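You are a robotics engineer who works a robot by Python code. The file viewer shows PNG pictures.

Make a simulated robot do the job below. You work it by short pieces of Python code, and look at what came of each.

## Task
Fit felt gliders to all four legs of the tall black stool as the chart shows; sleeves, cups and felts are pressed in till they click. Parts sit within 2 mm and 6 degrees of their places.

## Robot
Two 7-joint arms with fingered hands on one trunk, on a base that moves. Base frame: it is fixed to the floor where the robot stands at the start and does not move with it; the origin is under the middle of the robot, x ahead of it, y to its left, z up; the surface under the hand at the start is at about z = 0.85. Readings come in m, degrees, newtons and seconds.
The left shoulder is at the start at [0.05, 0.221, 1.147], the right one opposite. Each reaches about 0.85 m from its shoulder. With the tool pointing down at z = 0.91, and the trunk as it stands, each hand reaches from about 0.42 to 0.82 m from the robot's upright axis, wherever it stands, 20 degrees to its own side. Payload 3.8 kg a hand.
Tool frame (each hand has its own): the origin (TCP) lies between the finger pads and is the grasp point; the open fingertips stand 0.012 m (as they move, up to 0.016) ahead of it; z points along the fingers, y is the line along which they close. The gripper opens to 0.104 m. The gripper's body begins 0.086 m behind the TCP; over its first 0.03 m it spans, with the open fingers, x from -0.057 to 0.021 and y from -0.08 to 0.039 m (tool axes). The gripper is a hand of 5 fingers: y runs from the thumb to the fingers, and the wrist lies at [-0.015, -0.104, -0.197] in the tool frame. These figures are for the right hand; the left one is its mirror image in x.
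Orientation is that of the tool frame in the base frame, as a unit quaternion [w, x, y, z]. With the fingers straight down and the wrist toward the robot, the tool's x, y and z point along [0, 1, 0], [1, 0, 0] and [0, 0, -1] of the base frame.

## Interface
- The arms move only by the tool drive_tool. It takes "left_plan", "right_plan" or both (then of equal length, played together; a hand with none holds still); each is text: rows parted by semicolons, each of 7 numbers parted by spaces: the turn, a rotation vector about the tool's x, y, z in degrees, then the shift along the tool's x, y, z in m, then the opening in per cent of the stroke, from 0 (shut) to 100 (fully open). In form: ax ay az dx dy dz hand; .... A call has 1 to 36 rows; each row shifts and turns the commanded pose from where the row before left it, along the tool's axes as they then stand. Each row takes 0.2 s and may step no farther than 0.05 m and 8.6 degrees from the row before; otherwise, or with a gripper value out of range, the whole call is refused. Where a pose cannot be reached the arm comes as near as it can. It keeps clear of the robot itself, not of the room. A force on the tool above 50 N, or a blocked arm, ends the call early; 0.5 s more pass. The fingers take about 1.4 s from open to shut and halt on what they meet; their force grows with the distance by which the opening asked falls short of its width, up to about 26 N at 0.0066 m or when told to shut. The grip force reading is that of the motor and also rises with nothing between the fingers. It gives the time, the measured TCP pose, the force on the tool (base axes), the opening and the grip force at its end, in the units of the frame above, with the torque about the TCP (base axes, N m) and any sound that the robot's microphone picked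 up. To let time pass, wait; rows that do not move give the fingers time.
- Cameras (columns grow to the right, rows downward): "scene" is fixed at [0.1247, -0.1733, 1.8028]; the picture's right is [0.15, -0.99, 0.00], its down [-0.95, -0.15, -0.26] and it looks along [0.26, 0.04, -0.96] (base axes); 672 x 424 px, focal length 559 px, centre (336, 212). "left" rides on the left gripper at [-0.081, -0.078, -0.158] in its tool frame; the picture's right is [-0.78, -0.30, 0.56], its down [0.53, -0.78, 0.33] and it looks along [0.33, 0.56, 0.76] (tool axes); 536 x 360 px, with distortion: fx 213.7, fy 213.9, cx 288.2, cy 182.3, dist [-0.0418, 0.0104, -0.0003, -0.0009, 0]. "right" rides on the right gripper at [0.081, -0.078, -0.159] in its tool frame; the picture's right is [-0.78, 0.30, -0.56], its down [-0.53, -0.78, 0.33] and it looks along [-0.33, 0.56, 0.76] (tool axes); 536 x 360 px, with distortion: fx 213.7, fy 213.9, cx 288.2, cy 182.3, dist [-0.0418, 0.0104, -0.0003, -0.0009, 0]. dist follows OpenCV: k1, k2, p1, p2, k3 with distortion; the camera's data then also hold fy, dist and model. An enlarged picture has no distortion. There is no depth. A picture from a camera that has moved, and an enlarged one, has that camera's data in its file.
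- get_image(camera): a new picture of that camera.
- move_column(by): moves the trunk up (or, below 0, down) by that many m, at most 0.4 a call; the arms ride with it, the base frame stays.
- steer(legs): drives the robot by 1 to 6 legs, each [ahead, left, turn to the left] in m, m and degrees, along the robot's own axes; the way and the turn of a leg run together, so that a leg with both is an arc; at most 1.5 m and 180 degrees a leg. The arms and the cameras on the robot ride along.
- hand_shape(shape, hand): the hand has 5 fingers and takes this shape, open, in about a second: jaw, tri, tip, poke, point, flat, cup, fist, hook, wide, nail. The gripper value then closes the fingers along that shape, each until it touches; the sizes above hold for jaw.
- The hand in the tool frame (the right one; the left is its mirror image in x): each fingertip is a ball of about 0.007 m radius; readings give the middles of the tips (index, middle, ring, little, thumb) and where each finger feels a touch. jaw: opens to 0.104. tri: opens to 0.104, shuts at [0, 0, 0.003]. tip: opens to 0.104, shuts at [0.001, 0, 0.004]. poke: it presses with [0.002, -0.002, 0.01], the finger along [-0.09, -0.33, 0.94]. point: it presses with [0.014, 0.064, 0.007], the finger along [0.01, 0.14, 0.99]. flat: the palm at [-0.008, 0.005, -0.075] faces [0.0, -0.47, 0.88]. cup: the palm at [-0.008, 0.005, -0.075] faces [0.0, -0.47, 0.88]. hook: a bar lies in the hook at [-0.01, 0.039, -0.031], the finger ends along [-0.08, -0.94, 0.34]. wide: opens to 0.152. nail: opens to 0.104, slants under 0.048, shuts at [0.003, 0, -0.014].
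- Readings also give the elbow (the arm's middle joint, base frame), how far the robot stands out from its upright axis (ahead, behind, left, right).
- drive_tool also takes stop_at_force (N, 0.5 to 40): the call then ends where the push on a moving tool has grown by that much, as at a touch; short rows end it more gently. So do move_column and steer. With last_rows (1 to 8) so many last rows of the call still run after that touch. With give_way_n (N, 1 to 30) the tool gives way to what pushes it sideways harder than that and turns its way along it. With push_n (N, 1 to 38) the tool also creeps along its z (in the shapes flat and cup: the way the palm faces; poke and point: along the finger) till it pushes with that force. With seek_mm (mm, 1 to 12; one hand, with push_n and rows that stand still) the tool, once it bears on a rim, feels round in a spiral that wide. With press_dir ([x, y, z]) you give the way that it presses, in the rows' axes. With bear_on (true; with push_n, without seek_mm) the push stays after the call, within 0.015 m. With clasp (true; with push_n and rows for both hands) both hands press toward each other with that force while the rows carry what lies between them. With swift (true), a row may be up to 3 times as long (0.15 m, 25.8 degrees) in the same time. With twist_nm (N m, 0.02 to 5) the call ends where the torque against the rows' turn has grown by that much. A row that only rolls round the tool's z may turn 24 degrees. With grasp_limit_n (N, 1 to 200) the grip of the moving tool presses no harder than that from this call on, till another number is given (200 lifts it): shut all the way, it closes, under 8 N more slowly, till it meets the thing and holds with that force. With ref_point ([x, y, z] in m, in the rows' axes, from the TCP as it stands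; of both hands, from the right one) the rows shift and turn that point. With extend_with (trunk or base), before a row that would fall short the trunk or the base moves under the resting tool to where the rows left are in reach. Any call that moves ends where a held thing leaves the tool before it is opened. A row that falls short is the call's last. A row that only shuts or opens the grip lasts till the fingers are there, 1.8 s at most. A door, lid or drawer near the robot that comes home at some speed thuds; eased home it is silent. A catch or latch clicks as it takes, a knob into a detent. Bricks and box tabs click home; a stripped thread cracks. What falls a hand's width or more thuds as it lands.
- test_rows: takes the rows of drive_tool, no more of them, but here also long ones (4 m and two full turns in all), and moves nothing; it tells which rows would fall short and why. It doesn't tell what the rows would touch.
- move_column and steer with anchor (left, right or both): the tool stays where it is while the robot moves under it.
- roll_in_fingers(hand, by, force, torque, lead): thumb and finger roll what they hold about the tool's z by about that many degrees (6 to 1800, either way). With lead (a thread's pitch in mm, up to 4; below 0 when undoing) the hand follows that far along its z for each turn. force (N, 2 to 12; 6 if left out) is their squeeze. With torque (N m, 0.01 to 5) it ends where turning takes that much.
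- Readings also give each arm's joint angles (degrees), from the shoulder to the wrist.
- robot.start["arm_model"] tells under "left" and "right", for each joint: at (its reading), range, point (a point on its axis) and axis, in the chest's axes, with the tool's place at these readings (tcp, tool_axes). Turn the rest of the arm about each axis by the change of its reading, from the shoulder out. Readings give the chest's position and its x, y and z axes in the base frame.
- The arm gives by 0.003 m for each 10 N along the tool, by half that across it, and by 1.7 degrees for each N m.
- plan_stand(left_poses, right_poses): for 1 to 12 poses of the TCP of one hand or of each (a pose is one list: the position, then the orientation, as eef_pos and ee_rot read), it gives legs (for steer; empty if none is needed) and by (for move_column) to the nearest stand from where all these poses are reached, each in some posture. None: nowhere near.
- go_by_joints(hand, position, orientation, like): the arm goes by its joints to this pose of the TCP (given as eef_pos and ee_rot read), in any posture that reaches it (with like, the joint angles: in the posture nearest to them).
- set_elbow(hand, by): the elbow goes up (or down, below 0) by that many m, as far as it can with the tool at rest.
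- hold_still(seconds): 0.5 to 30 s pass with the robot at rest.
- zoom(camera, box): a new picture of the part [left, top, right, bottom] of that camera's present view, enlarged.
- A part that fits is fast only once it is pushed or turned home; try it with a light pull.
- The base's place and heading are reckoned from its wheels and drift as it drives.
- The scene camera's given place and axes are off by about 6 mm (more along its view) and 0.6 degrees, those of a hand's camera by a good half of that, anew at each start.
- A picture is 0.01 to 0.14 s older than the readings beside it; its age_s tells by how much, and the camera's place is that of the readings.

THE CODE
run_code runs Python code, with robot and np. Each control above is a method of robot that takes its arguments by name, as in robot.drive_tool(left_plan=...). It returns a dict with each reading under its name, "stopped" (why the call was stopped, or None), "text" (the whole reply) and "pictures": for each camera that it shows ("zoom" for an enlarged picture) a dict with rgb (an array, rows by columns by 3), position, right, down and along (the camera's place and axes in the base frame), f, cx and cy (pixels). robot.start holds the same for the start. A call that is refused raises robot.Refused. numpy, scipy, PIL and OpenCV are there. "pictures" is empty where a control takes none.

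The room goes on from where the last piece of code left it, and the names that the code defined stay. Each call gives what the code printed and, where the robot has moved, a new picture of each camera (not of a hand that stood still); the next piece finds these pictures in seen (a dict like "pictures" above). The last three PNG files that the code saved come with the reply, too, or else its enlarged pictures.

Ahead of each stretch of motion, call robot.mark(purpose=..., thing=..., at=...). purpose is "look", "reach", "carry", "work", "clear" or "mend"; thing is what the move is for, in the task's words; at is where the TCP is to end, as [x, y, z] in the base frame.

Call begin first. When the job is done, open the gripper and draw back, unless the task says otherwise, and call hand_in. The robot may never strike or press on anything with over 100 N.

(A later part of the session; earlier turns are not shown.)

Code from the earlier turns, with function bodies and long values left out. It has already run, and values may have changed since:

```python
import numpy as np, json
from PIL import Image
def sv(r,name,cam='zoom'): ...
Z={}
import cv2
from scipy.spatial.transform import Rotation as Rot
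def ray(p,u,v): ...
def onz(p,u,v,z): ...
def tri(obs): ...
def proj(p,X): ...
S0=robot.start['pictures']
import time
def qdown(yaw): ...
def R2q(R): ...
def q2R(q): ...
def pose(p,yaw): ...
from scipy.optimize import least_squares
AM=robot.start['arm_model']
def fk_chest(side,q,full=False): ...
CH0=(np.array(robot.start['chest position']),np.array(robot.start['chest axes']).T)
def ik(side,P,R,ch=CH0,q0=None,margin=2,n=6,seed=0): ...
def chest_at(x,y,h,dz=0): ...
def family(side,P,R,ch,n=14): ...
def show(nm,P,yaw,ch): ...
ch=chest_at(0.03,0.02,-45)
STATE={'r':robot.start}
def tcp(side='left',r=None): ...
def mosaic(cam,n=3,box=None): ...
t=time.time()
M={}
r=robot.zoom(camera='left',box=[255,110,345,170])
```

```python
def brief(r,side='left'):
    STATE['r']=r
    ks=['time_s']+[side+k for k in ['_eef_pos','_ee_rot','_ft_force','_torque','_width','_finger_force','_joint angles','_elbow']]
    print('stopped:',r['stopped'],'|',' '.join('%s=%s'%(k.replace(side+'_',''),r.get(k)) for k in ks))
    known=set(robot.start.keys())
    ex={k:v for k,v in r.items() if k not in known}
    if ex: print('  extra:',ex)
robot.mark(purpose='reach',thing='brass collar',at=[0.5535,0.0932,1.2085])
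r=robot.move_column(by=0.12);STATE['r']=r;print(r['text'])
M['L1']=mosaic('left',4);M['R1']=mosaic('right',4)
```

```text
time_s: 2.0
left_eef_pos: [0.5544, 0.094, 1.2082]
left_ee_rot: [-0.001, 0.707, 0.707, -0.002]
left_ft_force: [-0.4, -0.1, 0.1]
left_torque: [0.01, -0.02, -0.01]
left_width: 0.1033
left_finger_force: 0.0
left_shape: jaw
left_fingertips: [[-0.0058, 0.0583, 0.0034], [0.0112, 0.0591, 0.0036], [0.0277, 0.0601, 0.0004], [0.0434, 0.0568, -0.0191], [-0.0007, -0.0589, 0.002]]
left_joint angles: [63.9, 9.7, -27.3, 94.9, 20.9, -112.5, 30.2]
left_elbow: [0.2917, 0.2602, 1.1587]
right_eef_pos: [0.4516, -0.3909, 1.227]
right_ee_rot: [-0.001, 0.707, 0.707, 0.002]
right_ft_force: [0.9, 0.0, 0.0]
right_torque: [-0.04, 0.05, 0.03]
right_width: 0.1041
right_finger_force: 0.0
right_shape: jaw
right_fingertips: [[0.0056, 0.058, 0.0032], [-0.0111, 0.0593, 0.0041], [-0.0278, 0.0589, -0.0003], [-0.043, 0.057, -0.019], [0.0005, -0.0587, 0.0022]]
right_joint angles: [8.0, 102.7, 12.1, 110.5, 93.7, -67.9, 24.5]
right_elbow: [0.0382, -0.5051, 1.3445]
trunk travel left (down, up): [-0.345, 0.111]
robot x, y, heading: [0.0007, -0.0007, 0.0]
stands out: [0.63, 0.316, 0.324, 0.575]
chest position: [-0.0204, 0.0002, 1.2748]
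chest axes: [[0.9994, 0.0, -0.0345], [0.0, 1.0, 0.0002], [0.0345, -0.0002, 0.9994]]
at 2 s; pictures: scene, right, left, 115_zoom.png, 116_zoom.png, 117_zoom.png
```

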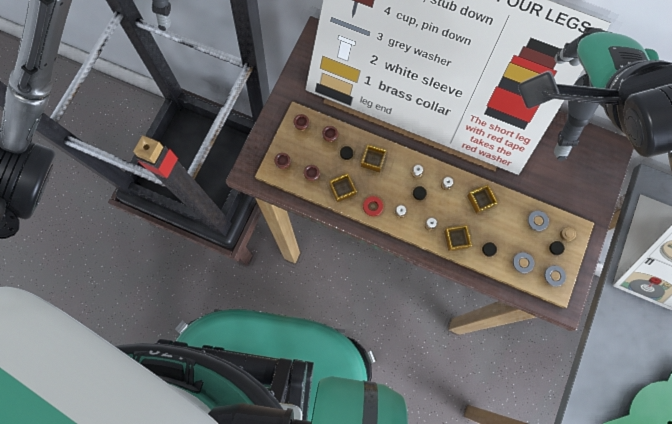

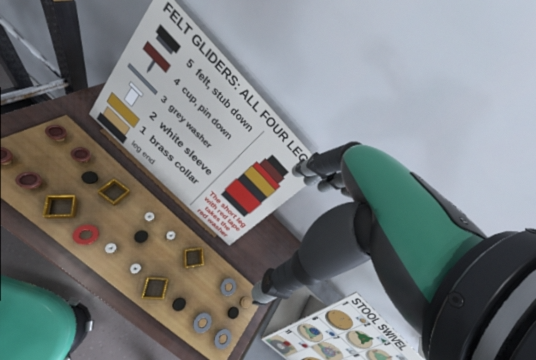

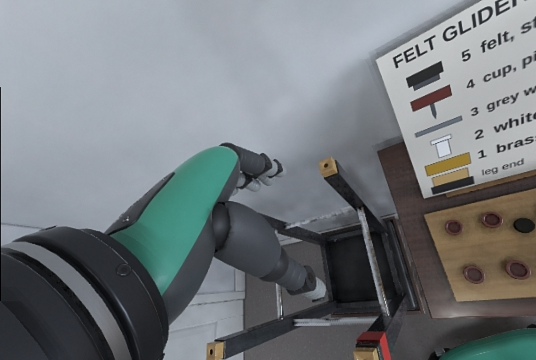

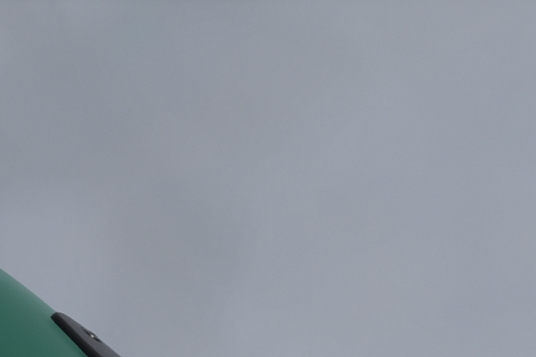

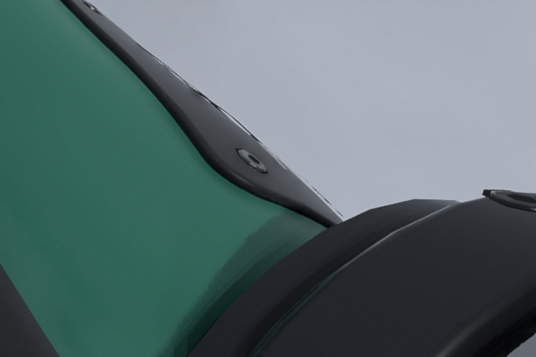

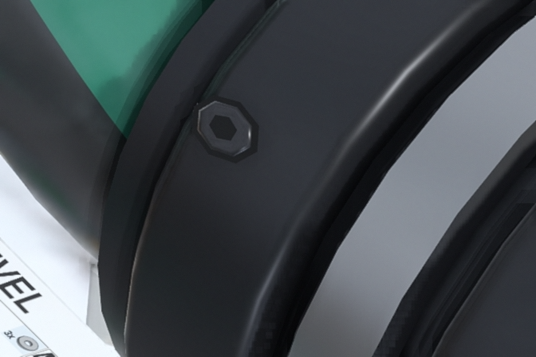

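```python
M['S1']=mosaic('scene',4)
Z['A1']=sv(robot.zoom(camera='left',box=[325,305,410,360]),'z1.png')
Z['C1']=sv(robot.zoom(camera='left',box=[175,305,260,360]),'z2.png')
Z['B1']=sv(robot.zoom(camera='left',box=[285,140,375,200]),'z3.png')
sift=cv2.SIFT_create(contrastThreshold=0.015)
def feats(p):
    if 'kp' not in p:
        g=cv2.cvtColor(p['rgb'],cv2.COLOR_RGB2GRAY)
        k,d=sift.detectAndCompute(g,None)
        d=np.sqrt(d/(d.sum(1,keepdims=True)+1e-9))
        p['kp']=np.array([x.pt for x in k])-0.25;p['ks']=np.array([x.size for x in k]);p['de']=d
    return p['kp'],p['de']
def rays(p,uv):
    d=np.c_[(uv[:,0]-p['cx'])/p['f'],(uv[:,1]-p['cy'])/p['f'],np.ones(len(uv))]@np.array([p['right'],p['down'],p['along']])
    return d/np.linalg.norm(d,axis=1,keepdims=True)
def match(a,b,tol=0.015,ratio=0.8):
    ka,da=feats(a);kb,db=feats(b)
    m=cv2.BFMatcher().knnMatch(da,db,k=2)
    ij=np.array([(x.queryIdx,x.trainIdx) for x,y in m if x.distance<ratio*y.distance])
    ra=rays(a,ka[ij[:,0]]);rb=rays(b,kb[ij[:,1]]);t=np.array(b['position'])-np.array(a['position'])
    n=np.cross(ra,rb);nn=np.linalg.norm(n,axis=1)+1e-12
    gap=np.abs(n@t)/nn
    sa=np.einsum('ij,ij->i',np.cross(t,rb),n)/nn**2;sb=np.einsum('ij,ij->i',np.cross(t,ra),n)/nn**2
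    X=np.array(a['position'])+ra*sa[:,None]
    ok=(gap<tol*np.maximum(0.5,sa))&(sa>0.1)&(sb>0.1)&(sa<2.5)&(X[:,2]>-0.1)&(nn>0.03)
    return ij[ok],X[ok]
for a,b in [('L0','L1'),('R0','R1'),('L1','R1'),('L0','R0'),('L1','S1'),('R1','S1'),('R0','S0'),('L0','S0')]:
    ij,X=match(M[a],M[b]);print(a,b,len(ij),np.histogram(X[:,2],[-0.1,0.1,0.8,0.9,1.3])[0])
```

```text
L0 L1 245 [18 96 51 80]
R0 R1 865 [  0  20 273 572]
L1 R1 48 [ 0  9 10 29]
L0 R0 12 [0 1 4 7]
L1 S1 45 [ 6 12 11 16]
R1 S1 545 [ 13   5 302 224]
R0 S0 483 [  3  53 152 275]
L0 S0 26 [ 3 11  7  5]
at 2 s; pictures: z1.png, z2.png, z3.png
```

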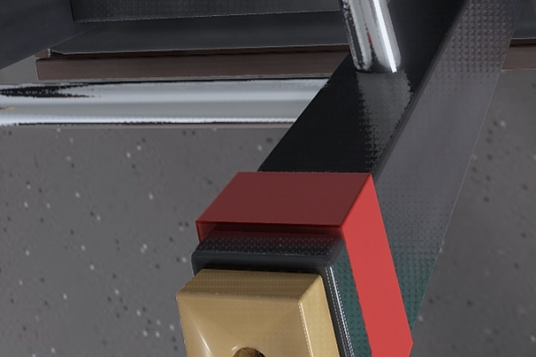

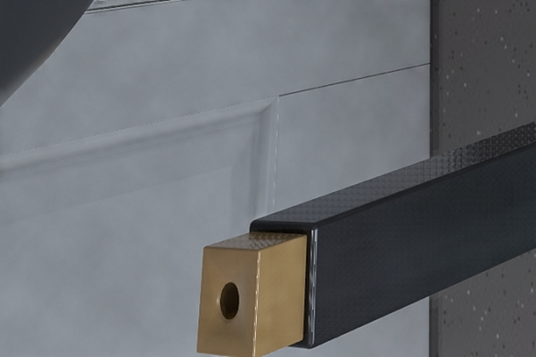

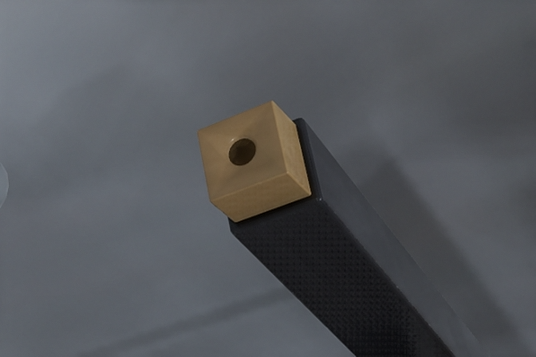

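```python
CAL={'left':np.zeros(6),'right':np.zeros(6),'scene':np.zeros(6)}
def cam_of(p,cal=None,extra=None):
    c=(CAL if cal is None else cal)[p['cam']].copy()
    if extra is not None: c=c+extra
    B=np.array([p['right'],p['down'],p['along']]).T
    U,_,Vt=np.linalg.svd(B);B=U@Vt
    return np.array(p['position'])+B@c[3:],B@Rot.from_rotvec(c[:3]).as_matrix()
def cor(p,cam=None):
    q=dict(p)
    if cam: q['cam']=cam
    o,B=cam_of(q);q.update(position=o,right=B[:,0],down=B[:,1],along=B[:,2]);return q
MATCH={}
def tracks(pairs):
    par={}
    def find(x):
        while par.setdefault(x,x)!=x: x=par[x]
        return x
    for a,b in pairs:
        if (a,b) not in MATCH: MATCH[a,b]=match(M[a],M[b])[0]
        for i,j in MATCH[a,b]:
            ka=(a,)+tuple(np.round(M[a]['kp'][i],2));kb=(b,)+tuple(np.round(M[b]['kp'][j],2))
            if M[a]['ks'][i]>14 or M[b]['ks'][j]>20: continue
            par[find(ka)]=find(kb)
    T={}
    for x in list(par): T.setdefault(find(x),[]).append(x)
    return [t for t in T.values() if len(set(x[0] for x in t))==len(t) and len(t)>1]
def ba(T,sig=0.6,psig=(0.0003,0.0002),verbose=True,wts=None):
    names=sorted(set(x[0] for t in T for x in t));ni={n:i for i,n in enumerate(names)}
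    vi=np.array([ni[x[0]] for t in T for x in t]);ti=np.array([k for k,t in enumerate(T) for x in t])
    uv=np.array([x[1:3] for t in T for x in t],float)
    f=np.array([M[n]['f'] for n in names])[vi]
    dc=np.c_[(uv[:,0]-np.array([M[n]['cx'] for n in names])[vi])/f,(uv[:,1]-np.array([M[n]['cy'] for n in names])[vi])/f,np.ones(len(vi))]
    cams=['left','right','scene'];pri=np.r_[[np.radians(.35)]*3,[.0035]*3,[np.radians(.35)]*3,[.0035]*3,[np.radians(.6)]*3,[.006,.006,.012]]
    pp=np.concatenate([np.r_[[psig[0]]*3,[psig[1]]*3]*(0.01 if M[n]['cam']=='scene' else 1) for n in names])
    w=np.ones(len(T)) if wts is None else np.array(wts,float)
    def geo(x):
        cal={c:x[6*i:6*i+6]*pri[6*i:6*i+6] for i,c in enumerate(cams)};ex=(x[18:]*pp).reshape(-1,6)
        OB=[cam_of(M[n],cal,ex[i]) for i,n in enumerate(names)]
        O=np.array([a for a,b in OB])[vi];B=np.array([b for a,b in OB])[vi]
        d=np.einsum('nij,nj->ni',B,dc);d/=np.linalg.norm(d,axis=1,keepdims=True)
        ww=f**2
        for it in range(2):
            Mx=(np.eye(3)-d[:,:,None]*d[:,None,:])*ww[:,None,None]
            A=np.zeros((len(T),3,3));b=np.zeros((len(T),3));np.add.at(A,ti,Mx);np.add.at(b,ti,np.einsum('nij,nj->ni',Mx,O))
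            X=np.linalg.solve(A,b[:,:,None])[:,:,0];ww=f**2/((X[ti]-O)**2).sum(1)
        Xc=np.einsum('nji,nj->ni',B,X[ti]-O)
        return (Xc[:,:2]/Xc[:,2:]-dc[:,:2])*f[:,None],X,cal,ex
    x=np.zeros(18+len(pp));rw=np.ones(len(T))
    for sc in [6,3,1.5,1,1]:
        e=geo(x)[0];em=np.zeros(len(T));np.maximum.at(em,ti,np.linalg.norm(e,axis=1))
        rw=1/(1+(em/(sc*sig*1.5))**2)
        s=least_squares(lambda x:np.r_[(geo(x)[0]*(rw*w)[ti][:,None]/sig).ravel(),x],x,max_nfev=6);x=s.x
    e,X,cal,ex=geo(x);C=np.linalg.inv(s.jac.T@s.jac);sd=np.sqrt(np.diag(C))[:18]*pri
    if verbose:
        print('tracks',len(T),'inl',int((rw>0.5).sum()),'med',np.median(np.linalg.norm(e,axis=1)).round(2))
        for i,c in enumerate(cams): print(c,np.degrees(cal[c][:3]).round(3),(cal[c][3:]*1e3).round(2),'sd',np.degrees(sd[6*i:6*i+3]).round(3),(sd[6*i+3:6*i+6]*1e3).round(2))
        for i,n in enumerate(names): print('  ',n,np.degrees(ex[i,:3]).round(3),(ex[i,3:]*1e3).round(2),int((rw[ti][vi==i]>0.5).sum()))
    return cal,X,rw
PAIRS=[('L0','L1'),('R0','R1'),('L1','R1'),('L0','R0'),('L1','S1'),('R1','S1'),('R0','S1'),('L0','S1'),('L1','R0'),('L0','R1')]
T=tracks(PAIRS);cal,X,rw=ba(T);CAL.update(cal)
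for k in ['a','b','c','s1']: Z[k]['cam']='scene'
for k in ['r1','r2','r3']: Z[k]['cam']='right'
for k in ['l1','A1','B1','C1']: Z[k]['cam']='left'
C_={k:cor(Z[k]) for k in Z if 'cam' in Z[k]}
for nm,o in [('cup1',[('a',253,78),('r1',80,67)]),('cup2',[('a',354,118),('r1',168,148)]),('felt1',[('a',412,186),('r1',200,225)]),('red',[('b',117,205),('r2',106,132)]),('sl1',[('b',283,72),('r2',383,63)]),('sl2',[('b',394,117),('r2',469,139)]),('sl3',[('b',220,221),('r2',216,189)]),('sl4',[('b',333,268),('r2',322,274)]),('w3',[('c',417,302),('r3',383,332)]),('bc',[('a',222,8),('r1',126,29)]),('bc',[('c',553,118),('r3',533,143)]),('B',[('l1',244,164),('B1',242,151)]),('A',[('s1',226,122),('A1',177,294)]),('A',[('s1',325,163),('A1',299,297)])]:
    print(nm,tri([(C_[k],u,v) for k,u,v in o]))
Image.fromarray(seen['left']['rgb'][:8,:8]).save('z0.png')
```

```text
tracks 1006 inl 874 med 0.12
left [-0.025 -0.081  0.153] [-1.08  0.18 -2.72] sd [0.147 0.12  0.181] [2.38 2.4  2.44]
right [ 0.177 -0.275  0.105] [-2.37  0.76  1.88] sd [0.148 0.117 0.178] [2.36 2.35 2.43]
scene [-0.207 -0.036  0.235] [ 2.62 -4.62 -1.5 ] sd [0.1   0.109 0.213] [2.6  2.48 2.67]
   L0 [-0.022 -0.004  0.001] [ 0.21 -0.11 -0.28] 123
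   L1 [ 0.022  0.004 -0.001] [-0.21  0.11  0.27] 133
   R0 [ 0.036 -0.052 -0.049] [-0.18 -0.18  0.14] 644
   R1 [-0.035  0.052  0.049] [ 0.17  0.18 -0.13] 654
   S1 [0. 0. 0.] [ 0. -0.  0.] 486
cup1 (array([ 0.529 , -0.0509,  0.8893]), [0.000965800800006653, 0.0009658008000067669])
cup2 (array([ 0.5153, -0.1043,  0.887 ]), [5.4468944745099244e-05, 5.446894474530308e-05])
felt1 (array([ 0.4894, -0.1377,  0.8725]), [0.00019849419884662521, 0.00019849419884647665])
red (array([ 0.4001, -0.1978,  0.8689]), [0.0001945832464777553, 0.00019458324647769263])
sl1 (array([ 0.4729, -0.2663,  0.8826]), [0.00011037922066606369, 0.00011037922066617418])
sl2 (array([ 0.4585, -0.3204,  0.8829]), [5.221863221621107e-05, 5.2218632216245556e-05])
sl3 (array([ 0.3955, -0.2458,  0.8831]), [0.0002895440947036973, 0.0002895440947037585])
sl4 (array([ 0.381 , -0.2998,  0.8837]), [8.68298594316615e-05, 8.682985943166997e-05])
w3 (array([ 0.324, -0.515,  0.875]), [2.6728941016780495e-05, 2.6728941016702483e-05])
bc (array([ 0.5782, -0.0244,  0.8606]), [0.0009404231726991769, 0.0009404231726993822])
bc (array([ 0.4306, -0.5844,  0.856 ]), [0.0007258661812318913, 0.0007258661812320905])
B (array([0.7213, 0.0801, 1.0012]), [0.0002121076442639611, 0.0002121076442639364])
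A (array([0.4213, 0.1746, 0.9984]), [4.376892083077541e-05, 4.376892083075817e-05])
A (array([0.4144, 0.1468, 0.9972]), [0.00016299043705585162, 0.00016299043705590203])
at 2 s; pictures: z0.png
```

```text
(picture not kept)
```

```python
def zoomat(cam,X,half=0.03,base=None,name=None):
    base=base or dict(robot.get_image(camera=cam)['pictures'][cam],cam=cam)
    c=cor(base,cam);uv=proj(c,X)[0]
    W,H=(672,424) if cam=='scene' else (536,360)
    d=(np.array(X)-c['position'])@c['along'];h=max(half/d*c['f'],H/12);w=h*W/H
    u=np.clip(uv[0],w,W-w);v=np.clip(uv[1],h,H-h)
    p=robot.zoom(camera=cam,box=[float(u-w),float(v-h),float(u+w),float(v+h)])['pictures']['zoom'];p['cam']=cam
    if cam!='scene':p['tcp']=tcp(cam)
    if name: Image.fromarray(p['rgb']).save(name)
    return p
Z['c12']=zoomat('scene',[0.455,-0.165,0.87],name='z1.png')
Z['c12r']=zoomat('right',[0.455,-0.165,0.87],half=0.05,name='z2.png')
Z['c34']=zoomat('scene',[0.41,-0.37,0.87],name='z3.png')
```

```text
at 2 s; pictures: z1.png, z2.png, z3.png
```

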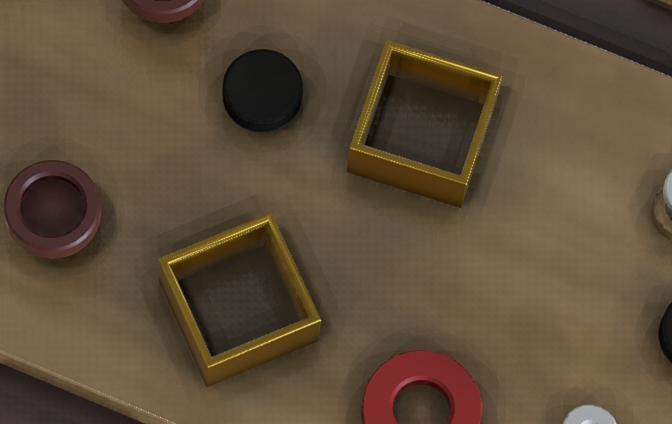

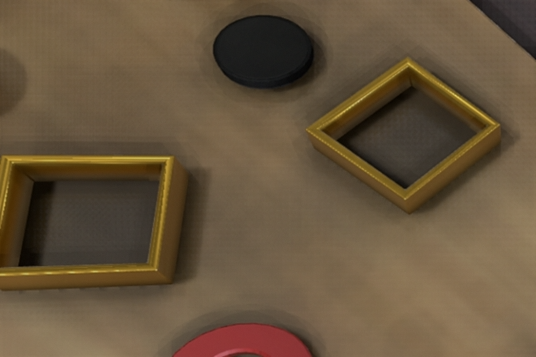

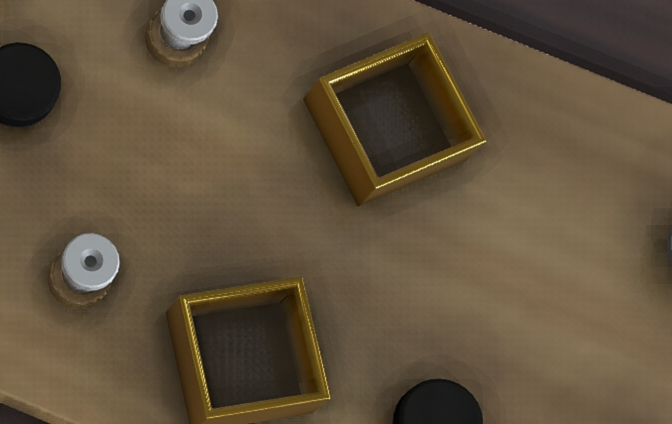

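```python
a=cor(Z['c12']);b=cor(Z['c12r']);c=cor(Z['c34'])
P=[tri([(a,*p),(b,*q)]) for p,q in [((387,41),(409,57)),((502,77),(501,125)),((466,180),(407,199)),((350,146),(306,129))]]
for p in P:print(p)
print('bottom',tri([(a,461,206),(b,409,213)]))
def sq(pts):
    pts=np.array(pts);c=pts.mean(0);e=np.roll(pts,-1,0)-pts
    an=np.degrees(np.angle(np.exp(4j*np.arctan2(e[:,1],e[:,0])).mean())/4)
    return c,np.linalg.norm(e,axis=1),an
zc=np.mean([p[0][2] for p in P]);print(zc)
print('c1',sq([onz(a,*p,zc) for p in [(387,41),(502,77),(466,180),(350,146)]]))
print('c1 in',sq([onz(a,*p,zc) for p in [(393,52),(490,82),(460,170),(361,141)]]))
print('c2',sq([onz(a,*p,zc) for p in [(270,213),(321,322),(211,368),(160,259)]]))
print('c3',sq([onz(c,*p,zc) for p in [(428,33),(487,143),(377,192),(319,79)]]))
print('c4',sq([onz(c,*p,zc) for p in [(303,277),(331,399),(207,418),(180,296)]]))
s1=C_['s1']
print('A',sq([onz(s1,*q,0.998) for q in [(226,122),(325,163),(274,264),(171,219)]]),onz(s1,249,191,0.998))
print('B',sq([onz(C_['l1'],*q,1.001) for q in [(282,99),(294,184),(204,228),(194,146)]]),onz(C_['l1'],244,164,1.001))
print('B',sq([onz(C_['B1'],*q,1.001) for q in [(273,100),(287,172),(210,200),(197,130)]]),onz(C_['B1'],242,151,1.001))
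print('C',sq([onz(C_['C1'],*q,1.001) for q in [(204,247),(260,250),(254,359),(196,351)]]),onz(C_['C1'],230,300,1.001))
for z in (0.975,0.98,0.985): print(z,onz(s1,296,289,z),onz(s1,274,264,0.998),'| B',onz(C_['l1'],331,221,z),onz(C_['l1'],294,184,1.001),'| C',onz(C_['C1'],306,236,z),onz(C_['C1'],260,250,1.001))
Image.fromarray(seen['left']['rgb'][:8,:8]).save('z0.png')
```

```text
(array([ 0.5054, -0.1724,  0.8831]), [0.00011598302229340275, 0.00011598302229344757])
(array([ 0.4994, -0.2074,  0.8827]), [7.225675682189097e-05, 7.225675682182584e-05])
(array([ 0.4649, -0.2014,  0.8845]), [0.0005593590967036299, 0.0005593590967035312])
(array([ 0.4704, -0.1664,  0.8847]), [0.000214561724487104, 0.00021456172448715413])
bottom (array([ 0.4641, -0.2011,  0.8655]), [0.0001229553723135464, 0.00012295537231355507])
0.8837542635611255
c1 (array([ 0.4851, -0.1868,  0.8838]), array([0.0354, 0.0339, 0.0352, 0.0347]), np.float64(-9.921716854651791))
c1 in (array([ 0.485 , -0.1867,  0.8838]), array([0.0298, 0.0289, 0.0301, 0.0294]), np.float64(-9.848412919736354))
c2 (array([ 0.4225, -0.1412,  0.8838]), array([0.0361, 0.0345, 0.036 , 0.0348]), np.float64(32.4180340160026))
c3 (array([ 0.4385, -0.3834,  0.8838]), array([0.0361, 0.0355, 0.0366, 0.0351]), np.float64(32.2260370041758))
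c4 (array([ 0.3632, -0.3481,  0.8838]), array([0.0356, 0.0354, 0.0355, 0.0355]), np.float64(17.710315806560278))
A (array([0.4034, 0.1643, 0.998 ]), array([0.0291, 0.0299, 0.0303, 0.0294]), np.float64(-14.3725442479492)) [0.4036 0.1643 0.998 ]
B (array([0.7218, 0.0807, 1.001 ]), array([0.0292, 0.029 , 0.029 , 0.0296]), np.float64(-14.488450631815056)) [0.7215 0.0803 1.001 ]
B (array([0.722 , 0.0801, 1.001 ]), array([0.0289, 0.029 , 0.029 , 0.0297]), np.float64(-15.531878292023299)) [0.7215 0.0799 1.001 ]
C (array([0.488 , 0.4853, 1.001 ]), array([0.0301, 0.0296, 0.0304, 0.0292]), np.float64(-15.26878439904328)) [0.488  0.4842 1.001 ]
0.975 [0.3863 0.1551 0.975 ] [0.385  0.1532 0.998 ] | B [0.7083 0.0718 0.975 ] [0.7042 0.0704 1.001 ] | C [0.4985 0.4739 0.975 ] [0.4983 0.4668 1.001 ]
0.98 [0.3848 0.1531 0.98  ] [0.385  0.1532 0.998 ] | B [0.7041 0.0707 0.98  ] [0.7042 0.0704 1.001 ] | C [0.4982 0.468  0.98  ] [0.4983 0.4668 1.001 ]
0.985 [0.3832 0.1511 0.985 ] [0.385  0.1532 0.998 ] | B [0.6998 0.0696 0.985 ] [0.7042 0.0704 1.001 ] | C [0.4979 0.4621 0.985 ] [0.4983 0.4668 1.001 ]
at 2 s; pictures: z0.png
```

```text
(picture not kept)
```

```python
def chest_now():
    r=STATE['r'];return np.array(r['chest position']),np.array(r['chest axes']).T
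def yaw_of(R): return float(np.degrees(np.arctan2(R[1,1],R[0,1])))
def rows_from(poses,side='left',start=None):
    P,R=start or tcp(side);out=[]
    for p,Rn,g in poses:
        rv=np.degrees(Rot.from_matrix(R.T@Rn).as_rotvec());d=R.T@(np.array(p)-P)
        out.append('%.3f %.3f %.3f %.5f %.5f %.5f %.1f'%(*rv,*d,g));P,R=np.array(p),Rn
    return '; '.join(out)
def path(wps,yaw,g0,g1=None,side='left',vmax=0.04,wmax=7.5,blend=0.04,start=None,ywin=(0,1),gwin=(0,1),Rend=None,nmin=2):
    P,R=start or tcp(side);pts=[P]+[np.array(w,float) for w in wps]
    dense=[pts[0]]
    for i in range(1,len(pts)-1):
        a,b,c=pts[i-1],pts[i],pts[i+1];la=np.linalg.norm(b-a);lc=np.linalg.norm(c-b)
        s=b+(a-b)*min(blend/la,0.5);e=b+(c-b)*min(blend/lc,0.5)
        dense+=[(1-t)**2*s+2*t*(1-t)*b+t*t*e for t in np.linspace(0,1,12)]
    dense.append(pts[-1]);dense=np.array(dense)
    s=np.r_[0,np.cumsum(np.linalg.norm(np.diff(dense,axis=0),axis=1)+1e-9)];L=s[-1]
    Rn=qdown(yaw) if Rend is None else Rend;rv=Rot.from_matrix(R.T@Rn).as_rotvec();ang=np.degrees(np.linalg.norm(rv))
    g1=g0 if g1 is None else g1
    for n in range(nmin,37):
        k=np.arange(n)+0.5;v=np.minimum(1,np.minimum(k,n-k)/2.5+0.05);u=np.cumsum(v)/v.sum()
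        uy=np.clip((u-ywin[0])/(ywin[1]-ywin[0]),0,1)
        if np.diff(np.r_[0,u]).max()*L<=vmax and np.diff(np.r_[0,uy]).max()*ang<=wmax:break
    ug=np.clip((u-gwin[0])/(gwin[1]-gwin[0]),0,1)
    return [(np.array([np.interp(a*L,s,dense[:,j]) for j in range(3)]),R@Rot.from_rotvec(rv*b).as_matrix(),g0+(g1-g0)*c) for a,b,c in zip(u,uy,ug)]
ch=chest_now()
for y in (-15,-58,-105): show('A',(0.4035,0.164,1.02),y,ch)
show('c2',(0.4225,-0.141,0.875),-58,ch);show('c1',(0.485,-0.187,0.875),-10,ch)
pp=path([(0.4225,-0.141,1.0),(0.4225,-0.141,0.93)],-57.6,100,58,ywin=(0,0.9))
print(len(pp));r=robot.test_rows(left_plan=rows_from(pp));print(r['text'],r.keys())
Image.fromarray(seen['left']['rgb'][:8,:8]).save('z0.png')
```

```text
A -15 12 elbow z 0.99..1.26 best [0.14 0.49 1.25] [ 78.  71. -87. 135.  49. -64.  58.] 9
A -58 10 elbow z 1.00..1.28 best [0.14 0.49 1.28] [ 102.   72. -111.  123.   93.  -42.  -11.] 21
A -105 8 elbow z 1.06..1.42 best [0.18 0.46 1.21] [ 69.  59. -71. 103. 112. -75. -67.] 40
c2 -58 11 elbow z 1.01..1.29 best [0.28 0.26 1.15] [ 67.  13. -95.  87.  50. -44.  27.] 36
c1 -10 11 elbow z 1.06..1.17 best [0.27 0.15 1.14] [ 64.  -9. -91.  62.  27. -67.  74.] 14
13
every row is in reach
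left fingertips at the last pose, as now bent (base frame): [[0.449, -0.194, 0.927], [0.464, -0.185, 0.926], [0.479, -0.177, 0.931], [0.49, -0.167, 0.95], [0.391, -0.092, 0.928]] dict_keys(['stopped', 'text', 'every row is in reach', 'left fingertips at the last pose, as now bent (base frame)', 'pictures'])
at 2 s; pictures: scene, z0.png
```

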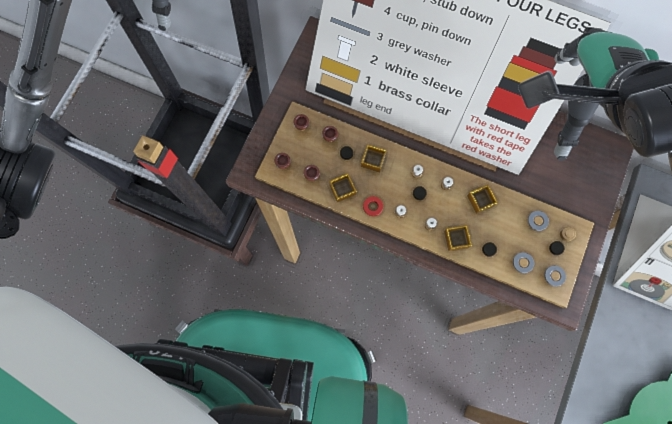

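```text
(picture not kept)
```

```python
def mark(p,t,at): robot.mark(purpose=p,thing=t,at=[round(float(x),4) for x in at])
def go(poses,side='left',quiet=False,**kw):
    r=robot.drive_tool(**{side+'_plan':rows_from(poses,side)},**kw)
    if quiet: STATE['r']=r
    else: brief(r,side)
    return r
mark('reach','brass collar',(0.4225,-0.141,0.875))
r=robot.hand_shape(shape='tri',hand='left');brief(r);print(r['left_fingertips'])
pp=path([(0.4225,-0.141,1.0),(0.4225,-0.141,0.925)],-57.6,100,58,ywin=(0,0.9),blend=0.06)
r=go(pp);print(r['text'])
M['L2']=mosaic('left',4)
Image.fromarray(M['L2']['rgb']).resize((1000,int(1000*M['L2']['rgb'].shape[0]/M['L2']['rgb'].shape[1]))).save('z1.png')
```

```text
stopped: None | time_s=2.9 eef_pos=[0.5532, 0.0931, 1.2092] ee_rot=[-0.001, 0.707, 0.708, -0.001] ft_force=[0.5, 0.9, -0.5] torque=[-0.02, -0.03, -0.04] width=0.1021 finger_force=0.1 joint angles=[64.1, 9.7, -27.4, 94.9, 20.9, -112.6, 30.3] elbow=[0.2894, 0.2551, 1.1625]
[[-0.008, 0.0576, 0.0039], [0.0084, 0.0595, 0.0033], [0.0247, -0.0076, -0.0536], [0.0369, -0.0094, -0.0572], [-0.0007, -0.0589, 0.002]]
stopped: None | time_s=6.0 eef_pos=[0.4233, -0.1406, 0.9247] ee_rot=[-0.002, 0.96, 0.278, 0.001] ft_force=[-0.4, 0.2, 0.2] torque=[-0.01, -0.01, -0.05] width=0.0599 finger_force=0.1 joint angles=[43.6, 8.8, -61.8, 92.6, 36.4, -67.8, 7.5] elbow=[0.2235, 0.2415, 1.0652]
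  extra: {"left joints allow a turn about the tool's z of": [90.0, -80.0]}
time_s: 6.0
left_eef_pos: [0.4233, -0.1406, 0.9247]
left_ee_rot: [-0.002, 0.96, 0.278, 0.001]
left_ft_force: [-0.4, 0.2, 0.2]
left_torque: [-0.01, -0.01, -0.05]
left_width: 0.0599
left_finger_force: 0.1
left_shape: tri
left_fingertips: [[-0.0077, 0.0371, 0.0041], [0.0091, 0.0371, 0.0046], [0.0245, -0.007, -0.0544], [0.0364, -0.0078, -0.0604], [-0.0003, -0.0375, 0.0032]]
left_joint angles: [43.6, 8.8, -61.8, 92.6, 36.4, -67.8, 7.5]
left_elbow: [0.2235, 0.2415, 1.0652]
right_eef_pos: [0.4505, -0.3897, 1.2281]
right_ee_rot: [0.0, 0.707, 0.707, 0.003]
right_ft_force: [0.0, -0.5, -0.2]
right_torque: [-0.01, 0.03, -0.01]
right_width: 0.1041
right_finger_force: 0.0
right_shape: jaw
right_fingertips: [[0.0056, 0.058, 0.0032], [-0.0111, 0.0593, 0.0041], [-0.0278, 0.0589, -0.0003], [-0.043, 0.057, -0.019], [0.0005, -0.0587, 0.0022]]
right_joint angles: [8.1, 102.8, 12.3, 110.4, 94.0, -68.1, 24.5]
right_elbow: [0.0391, -0.5046, 1.3472]
left joints allow a turn about the tool's z of: [90.0, -80.0]
trunk travel left (down, up): [-0.345, 0.111]
robot x, y, heading: [0.0007, -0.0007, 0.0]
stands out: [0.526, 0.316, 0.307, 0.575]
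chest position: [-0.0199, 0.0002, 1.2733]
chest axes: [[0.9994, 0.0, -0.0348], [0.0, 1.0, 0.0001], [0.0348, -0.0001, 0.9994]]
at 6 s; pictures: scene, left, z1.png
```

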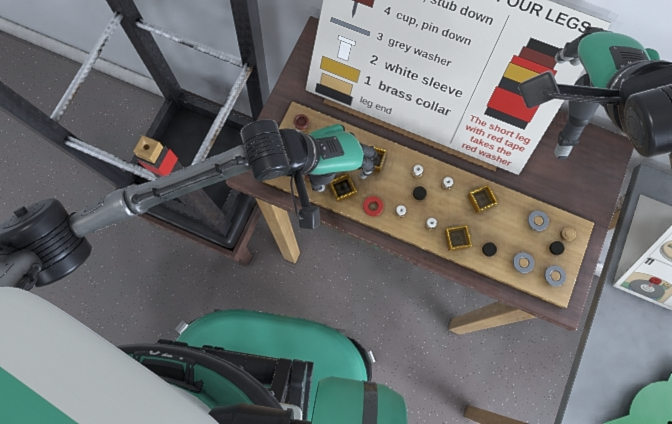

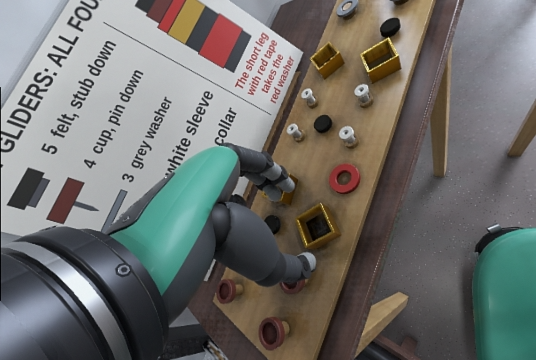

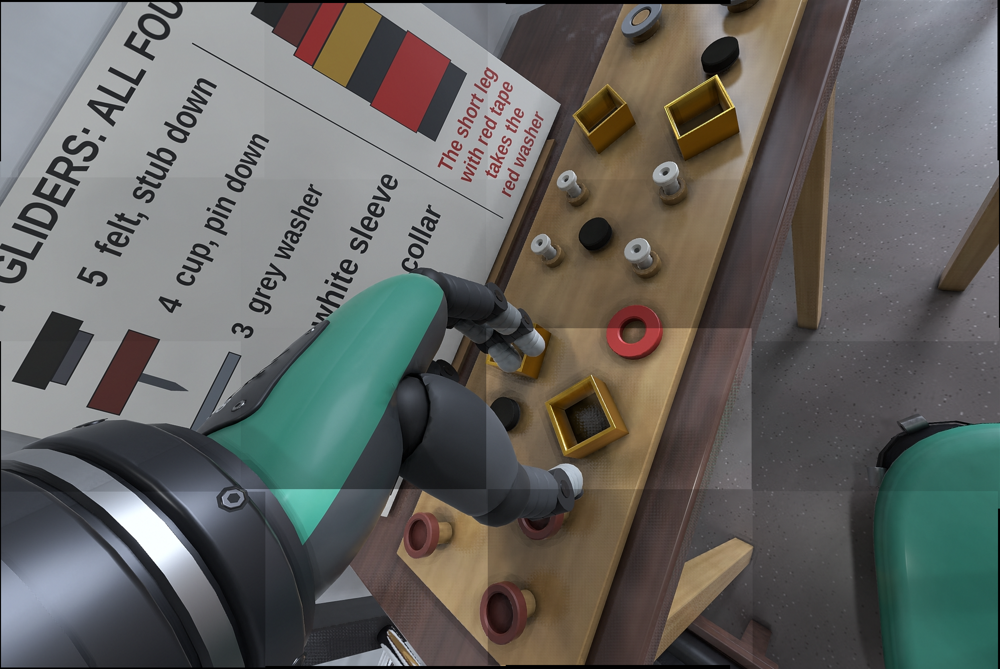

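```python
PAIRS+=[('L2','R1'),('L2','R0'),('L2','L1'),('L2','L0'),('L2','S1')]
T=tracks(PAIRS);print([(k,len(v)) for k,v in MATCH.items() if k[0]=='L2'])
cal,X,rw=ba(T,sig=0.4,psig=(0.0007,0.0003));CAL.update(cal)
Z['k1']=zoomat('left',[0.4225,-0.141,0.88],half=0.04,name='z1.png')
Z['k2']=zoomat('left',[0.42,-0.235,0.875],half=0.05,name='z2.png')
```

```text
[(('L2', 'R1'), 247), (('L2', 'R0'), 245), (('L2', 'L1'), 10), (('L2', 'L0'), 9), (('L2', 'S1'), 302)]
tracks 1214 inl 980 med 0.14
left [-0.097  0.259  0.006] [-0.41  0.07 -1.93] sd [0.122 0.085 0.158] [1.53 0.98 1.95]
right [ 0.082 -0.115 -0.082] [-0.64  2.1   1.76] sd [0.124 0.09  0.157] [1.54 1.58 2.02]
scene [-0.284  0.214  0.141] [ 1.68 -4.02 -3.26] sd [0.051 0.078 0.193] [1.14 1.3  2.57]
   L0 [-0.017 -0.026  0.012] [ 0.69 -0.25 -0.38] 108
   L1 [ 0.053  0.005 -0.011] [-0.63  0.28  0.48] 109
   L2 [-0.037  0.025 -0.001] [-0.06 -0.03 -0.1 ] 330
   R0 [ 0.026 -0.071 -0.056] [ 0.05 -0.02  0.39] 625
   R1 [-0.025  0.07   0.055] [-0.05  0.04 -0.38] 650
   S1 [-0. -0.  0.] [ 0. -0. -0.] 545
at 6 s; pictures: z1.png, z2.png
```

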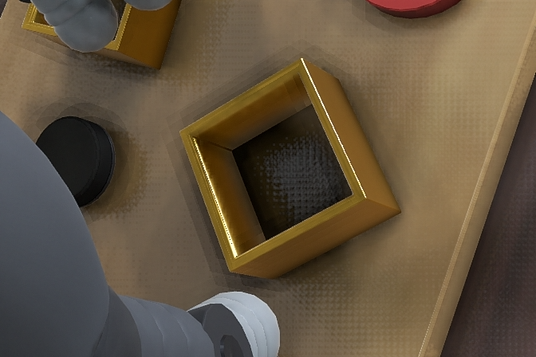

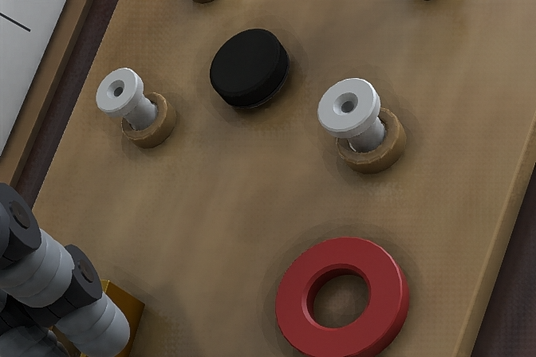

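```python
a=cor(Z['c12']);k=cor(Z['k1']);k2=cor(Z['k2']);b=cor(Z['b'])
sp=[(270,213),(321,322),(211,368),(160,259)];kp=[(302,57),(362,197),(229,271),(180,131)]
P=[]
for q in kp:
    X=onz(k,*q,0.884);p=min(sp,key=lambda p:np.linalg.norm(onz(a,*p,0.884)-X));t=tri([(a,*p),(k,*q)]);print(t);P.append(t[0])
print(sq(P));zc=np.mean(P,0)[2]
print(sq([onz(k,*q,zc) for q in kp]))
for z in (0.862,0.864,0.866): print(z,onz(k,401,211,z),onz(k,362,197,zc))
print('sl3',tri([(b,220,221),(k2,348,103)]),'sl1',tri([(b,283,72),(k2,118,89)]),'felt2',tri([(b,289,157),(k2,245,63)]))
print('red',tri([(b,117,205),(k2,338,295)]))
Image.fromarray(seen['left']['rgb'][:8,:8]).save('z0.png')
```

```text
(array([ 0.4161, -0.1688,  0.8814]), [0.0002922290452711601, 0.0002922290452709918])
(array([ 0.3982, -0.1392,  0.8806]), [0.0007589554076332535, 0.0007589554076332049])
(array([ 0.4278, -0.1198,  0.8814]), [0.0003957966716035966, 0.00039579667160361345])
(array([ 0.4464, -0.1496,  0.8817]), [1.4515874287415067e-05, 1.451587428731576e-05])
(array([ 0.4221, -0.1443,  0.8813]), array([0.0347, 0.0354, 0.0352, 0.0359]), np.float64(32.155169595116135))
(array([ 0.4224, -0.1441,  0.8813]), array([0.0351, 0.0352, 0.0356, 0.0357]), np.float64(31.91264120139391))
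0.862 [ 0.3972 -0.1384  0.862 ] [ 0.3985 -0.1386  0.8813]
0.864 [ 0.3964 -0.1382  0.864 ] [ 0.3985 -0.1386  0.8813]
0.866 [ 0.3956 -0.138   0.866 ] [ 0.3985 -0.1386  0.8813]
sl3 (array([ 0.3939, -0.2492,  0.8847]), [0.0001648186085872697, 0.00016481860858735448]) sl1 (array([ 0.4713, -0.2699,  0.8841]), [6.892867392459061e-05, 6.892867392451433e-05]) felt2 (array([ 0.4339, -0.2789,  0.8714]), [0.0002045150542225748, 0.00020451505422256684])
red (array([ 0.3987, -0.2015,  0.8683]), [0.0004842047943552238, 0.0004842047943554383])
at 6 s; pictures: z0.png
```

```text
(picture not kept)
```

```python
MOUNT={}
for s,k in (('left','L0'),('right','R0')):
    P,R=M[k]['tcp'];B=np.array([M[k]['right'],M[k]['down'],M[k]['along']]).T
    print(s,R.T@(M[k]['position']-P),R.T@B)
for k in ['L0','L1','L2']:
    P,R=M[k]['tcp'];B=np.array([M[k]['right'],M[k]['down'],M[k]['along']]).T;print(R.T@(M[k]['position']-P),(R.T@B).ravel())
def circ(c,r,n=72,R=np.eye(3)):
    t=np.linspace(0,2*np.pi,n,endpoint=False);return np.array(c)+(np.c_[np.cos(t),np.sin(t),0*t]*r)@R.T
def draw(p,curves,name,scale=2,colors=None,crop=None):
    c=cor(p);img=cv2.resize(p['rgb'],None,fx=scale,fy=scale,interpolation=cv2.INTER_CUBIC)
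    cols=colors or [(255,0,0),(0,255,0),(0,128,255),(255,255,0),(255,0,255),(0,255,255)]
    for i,X in enumerate(curves):
        uv=(proj(c,X)+0.0)*scale-0.5
        cv2.polylines(img,[np.round(uv*16).astype(np.int32)],True,cols[i%len(cols)],1,cv2.LINE_AA,4)
    if crop: img=img[crop[1]:crop[3],crop[0]:crop[2]]
    Image.fromarray(img).save(name)
def balls(p,tips,r=0.007):
    P,R=p['tcp'];c=cor(p);out=[]
    for t in tips:
        X=P+R@np.array(t);d=X-c['position'];d/=np.linalg.norm(d);u=np.cross(d,[0,0,1]);u/=np.linalg.norm(u)
        out.append(circ(X,r,R=np.c_[u,np.cross(d,u),d]))
    return out
P,R=tcp();p=zoomat('left',P+R@np.array([0,-0.004,0.003]),half=0.045)
tips=STATE['r']['left_fingertips']
draw(p,balls(p,[tips[0],tips[1],tips[4]]),'z1.png',scale=1.6)
```

```text
left [-0.0802 -0.0784 -0.1581] [[-0.7757  0.5356  0.3341]
 [-0.2948 -0.7753  0.5585]
 [ 0.5581  0.3347  0.7593]]
right [ 0.0823 -0.077  -0.158 ] [[-0.7756 -0.5345 -0.3358]
 [ 0.2954 -0.7775  0.5553]
 [-0.5579  0.3314  0.7609]]
[-0.0802 -0.0784 -0.1581] [-0.7757  0.5356  0.3341 -0.2948 -0.7753  0.5585  0.5581  0.3347  0.7593]
[-0.083  -0.0796 -0.1572] [-0.7746  0.536   0.3357 -0.2962 -0.7765  0.5561  0.5587  0.3314  0.7603]
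[-0.0813 -0.0789 -0.1579] [-0.7765  0.5342  0.3342 -0.2955 -0.7772  0.5556  0.5564  0.3328  0.7614]
at 6 s; pictures: z1.png
```

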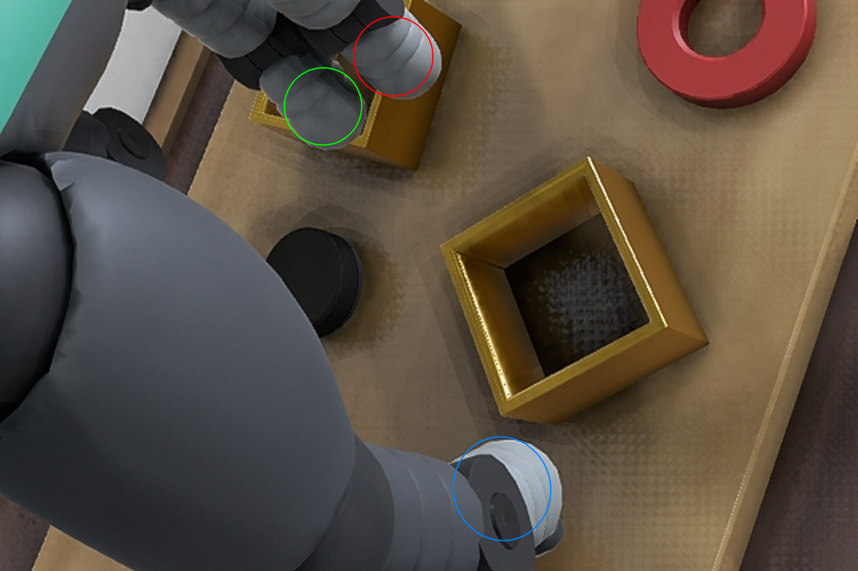

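```python
EST={'left':tcp()};LOG=[]
def slerp(R0,R1,a): return R0@Rot.from_rotvec(a*Rot.from_matrix(R0.T@R1).as_rotvec()).as_matrix()
def cur(side='left'): return EST[side]
def go(poses,side='left',quiet=False,trust=0.4,**kw):
    r=robot.drive_tool(**{side+'_plan':rows_from(poses,side,start=EST[side])},**kw)
    if quiet: STATE['r']=r
    else: brief(r,side)
    P,R=tcp(side,r);Pp,Rp=poses[-1][0],poses[-1][1]
    free=r['stopped'] is None and 'push_n' not in kw and np.linalg.norm(P-Pp)<0.003
    LOG.append((np.array(Pp),Rp,P,R,free))
    if free:
        if not quiet: print('  resid mm',((P-Pp)*1e3).round(1),'deg',np.degrees(Rot.from_matrix(R@Rp.T).as_rotvec()).round(2))
        EST[side]=(Pp+trust*(P-Pp),slerp(Rp,R,trust))
    else: EST[side]=(P,R)
    return r
def mv(wps,yaw,g0,g1=None,side='left',**kw): return path(wps,yaw,g0,g1,side=side,start=EST[side],**kw)
def still(g,n=1,side='left'): return [(EST[side][0],EST[side][1],g)]*n
mark('reach','brass collar',(0.4223,-0.1442,0.878))
r=go(mv([(0.4223,-0.1442,0.895),(0.4223,-0.1442,0.878)],-58,58,52,vmax=0.02,blend=0.01))
r=go(still(0));print(r['text'])
P,R=cur();Z['g1']=zoomat('left',P+R@np.array([0,0,0.003]),half=0.035,name='z1.png')
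```

```text
stopped: None | time_s=7.2 eef_pos=[0.4221, -0.1437, 0.8775] ee_rot=[0.002, 0.96, 0.279, 0.001] ft_force=[0.0, 0.4, -0.2] torque=[0.02, -0.01, -0.03] width=0.053 finger_force=0.0 joint angles=[40.5, 8.1, -63.6, 87.4, 34.3, -61.1, 5.8] elbow=[0.2143, 0.2365, 1.0493]
  extra: {"left joints allow a turn about the tool's z of": [80.0, -70.0]}
  resid mm [-0.2  0.5 -0.5] deg [-0.19 -0.17  0.41]
stopped: None | time_s=8.9 eef_pos=[0.4221, -0.144, 0.8772] ee_rot=[0.002, 0.961, 0.275, 0.0] ft_force=[0.1, 0.1, -0.9] torque=[0.01, 0.02, -0.03] width=0.0283 finger_force=25.7 joint angles=[40.6, 8.1, -63.7, 87.2, 34.8, -60.9, 5.2] elbow=[0.2142, 0.2361, 1.0489]
  extra: {'left_mean force': [0.08, 0.11, -0.03], 'left_touch': [[-0.0087, 0.0164, 0.0037], [0.0083, 0.0179, 0.0025], None, None, [-0.0002, -0.0189, 0.0034]], 'right_mean force': [-0.05, -0.06, -0.05], "left joints allow a turn about the tool's z of": [80.0, -70.0]}
  resid mm [-0.1  0.  -0.6] deg [-0.14  0.01 -0.23]
time_s: 8.9
left_eef_pos: [0.4221, -0.144, 0.8772]
left_ee_rot: [0.002, 0.961, 0.275, 0.0]
left_ft_force: [0.1, 0.1, -0.9]
left_mean force: [0.08, 0.11, -0.03]
left_torque: [0.01, 0.02, -0.03]
left_width: 0.0283
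left_finger_force: 25.7
left_shape: tri
left_fingertips: [[-0.008, 0.0219, 0.0042], [0.009, 0.0222, 0.0027], [0.025, -0.007, -0.0597], [0.0353, -0.0073, -0.0662], [0.0002, -0.0236, 0.003]]
left_touch: [[-0.0087, 0.0164, 0.0037], [0.0083, 0.0179, 0.0025], -, -, [-0.0002, -0.0189, 0.0034]]
left_joint angles: [40.6, 8.1, -63.7, 87.2, 34.8, -60.9, 5.2]
left_elbow: [0.2142, 0.2361, 1.0489]
right_eef_pos: [0.4505, -0.3898, 1.2281]
right_ee_rot: [0.0, 0.707, 0.707, 0.003]
right_ft_force: [0.0, 0.2, -0.7]
right_mean force: [-0.05, -0.06, -0.05]
right_torque: [-0.03, 0.03, 0.01]
right_width: 0.1041
right_finger_force: 0.0
right_shape: jaw
right_fingertips: [[0.0056, 0.058, 0.0032], [-0.0111, 0.0593, 0.0041], [-0.0278, 0.0589, -0.0003], [-0.043, 0.057, -0.019], [0.0005, -0.0587, 0.0022]]
right_joint angles: [8.1, 102.8, 12.3, 110.4, 94.0, -68.1, 24.5]
right_elbow: [0.0391, -0.5046, 1.3472]
left joints allow a turn about the tool's z of: [80.0, -70.0]
trunk travel left (down, up): [-0.345, 0.111]
robot x, y, heading: [0.0007, -0.0007, 0.0]
stands out: [0.526, 0.316, 0.305, 0.575]
chest position: [-0.0198, 0.0001, 1.2733]
chest axes: [[0.9994, 0.0, -0.0349], [0.0, 1.0, 0.0002], [0.0349, -0.0002, 0.9994]]
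at 9 s; pictures: scene, left, z1.png
```

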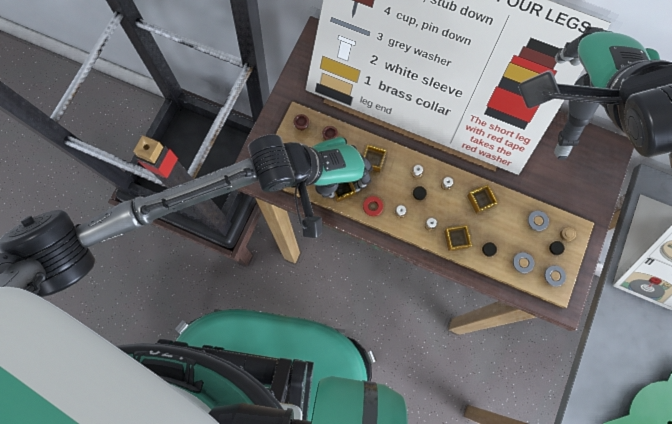

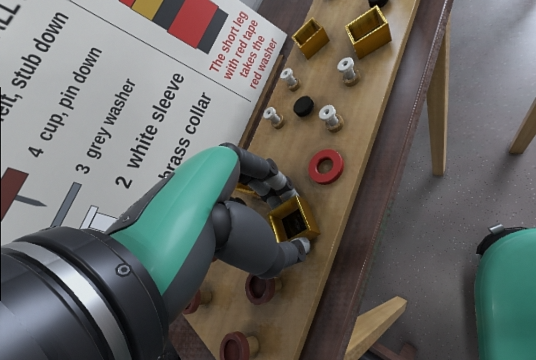

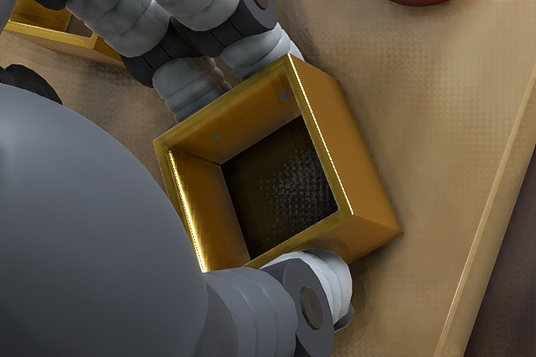

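```python
LEG={'A':np.array([0.4035,0.162,0.998]),'B':np.array([0.7217,0.079,1.001]),'C':np.array([0.488,0.483,1.001]),'D':np.array([0.8062,0.400,1.001])}
Z['g1b']=zoomat('left',cur()[0]+np.array([0,0,0.0]),half=0.02)
A=LEG['A']
mark('carry','brass collar',(A[0],A[1],0.994))
pp=mv([(0.4223,-0.1442,0.98),(0.405,0.08,1.06),(A[0],A[1],1.055),(A[0],A[1],1.04)],-14.8,0,blend=0.06,ywin=(0.1,0.9))
t=robot.test_rows(left_plan=rows_from(pp,start=cur()));print(len(pp),t['text'])
if 'every row is in reach' in t['text']:
    r=go(pp);print(r['left_fingertips'],r.get('left_touch'))
    Z['h1']=zoomat('left',(A[0],A[1],1.02),half=0.04,name='z1.png')
    Z['h1s']=zoomat('scene',(A[0],A[1],1.015),half=0.03,name='z2.png')
```

```text
13 every row is in reach
left fingertips at the last pose, as now bent (base frame): [[0.423, 0.148, 1.036], [0.427, 0.165, 1.037], [0.403, 0.188, 1.1], [0.406, 0.198, 1.106], [0.381, 0.167, 1.037]]
stopped: None | time_s=12.0 eef_pos=[0.4033, 0.1607, 1.0401] ee_rot=[0.001, 0.793, 0.609, 0.0] ft_force=[-0.8, -0.1, -0.8] torque=[-0.01, 0.0, 0.01] width=0.0272 finger_force=25.9 joint angles=[24.4, 50.5, -25.6, 136.2, 41.0, -87.5, 36.7] elbow=[0.118, 0.4377, 1.1031]
  extra: {'left_touch': [[-0.0091, 0.0169, 0.005], [0.0094, 0.0175, 0.0039], None, None, [0.0001, -0.0189, 0.0031]], "left joints allow a turn about the tool's z of": [220.0, -40.0]}
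  resid mm [-0.2 -1.3  0.1] deg [-0.09 -0.07 -0.15]
[[-0.0091, 0.0203, 0.0039], [0.0084, 0.022, 0.0039], [0.0244, -0.0047, -0.0663], [0.0378, -0.0053, -0.0709], [0.0002, -0.0236, 0.003]] [[-0.0091, 0.0169, 0.005], [0.0094, 0.0175, 0.0039], None, None, [0.0001, -0.0189, 0.0031]]
at 12 s; pictures: scene, left, z1.png, z2.png
```

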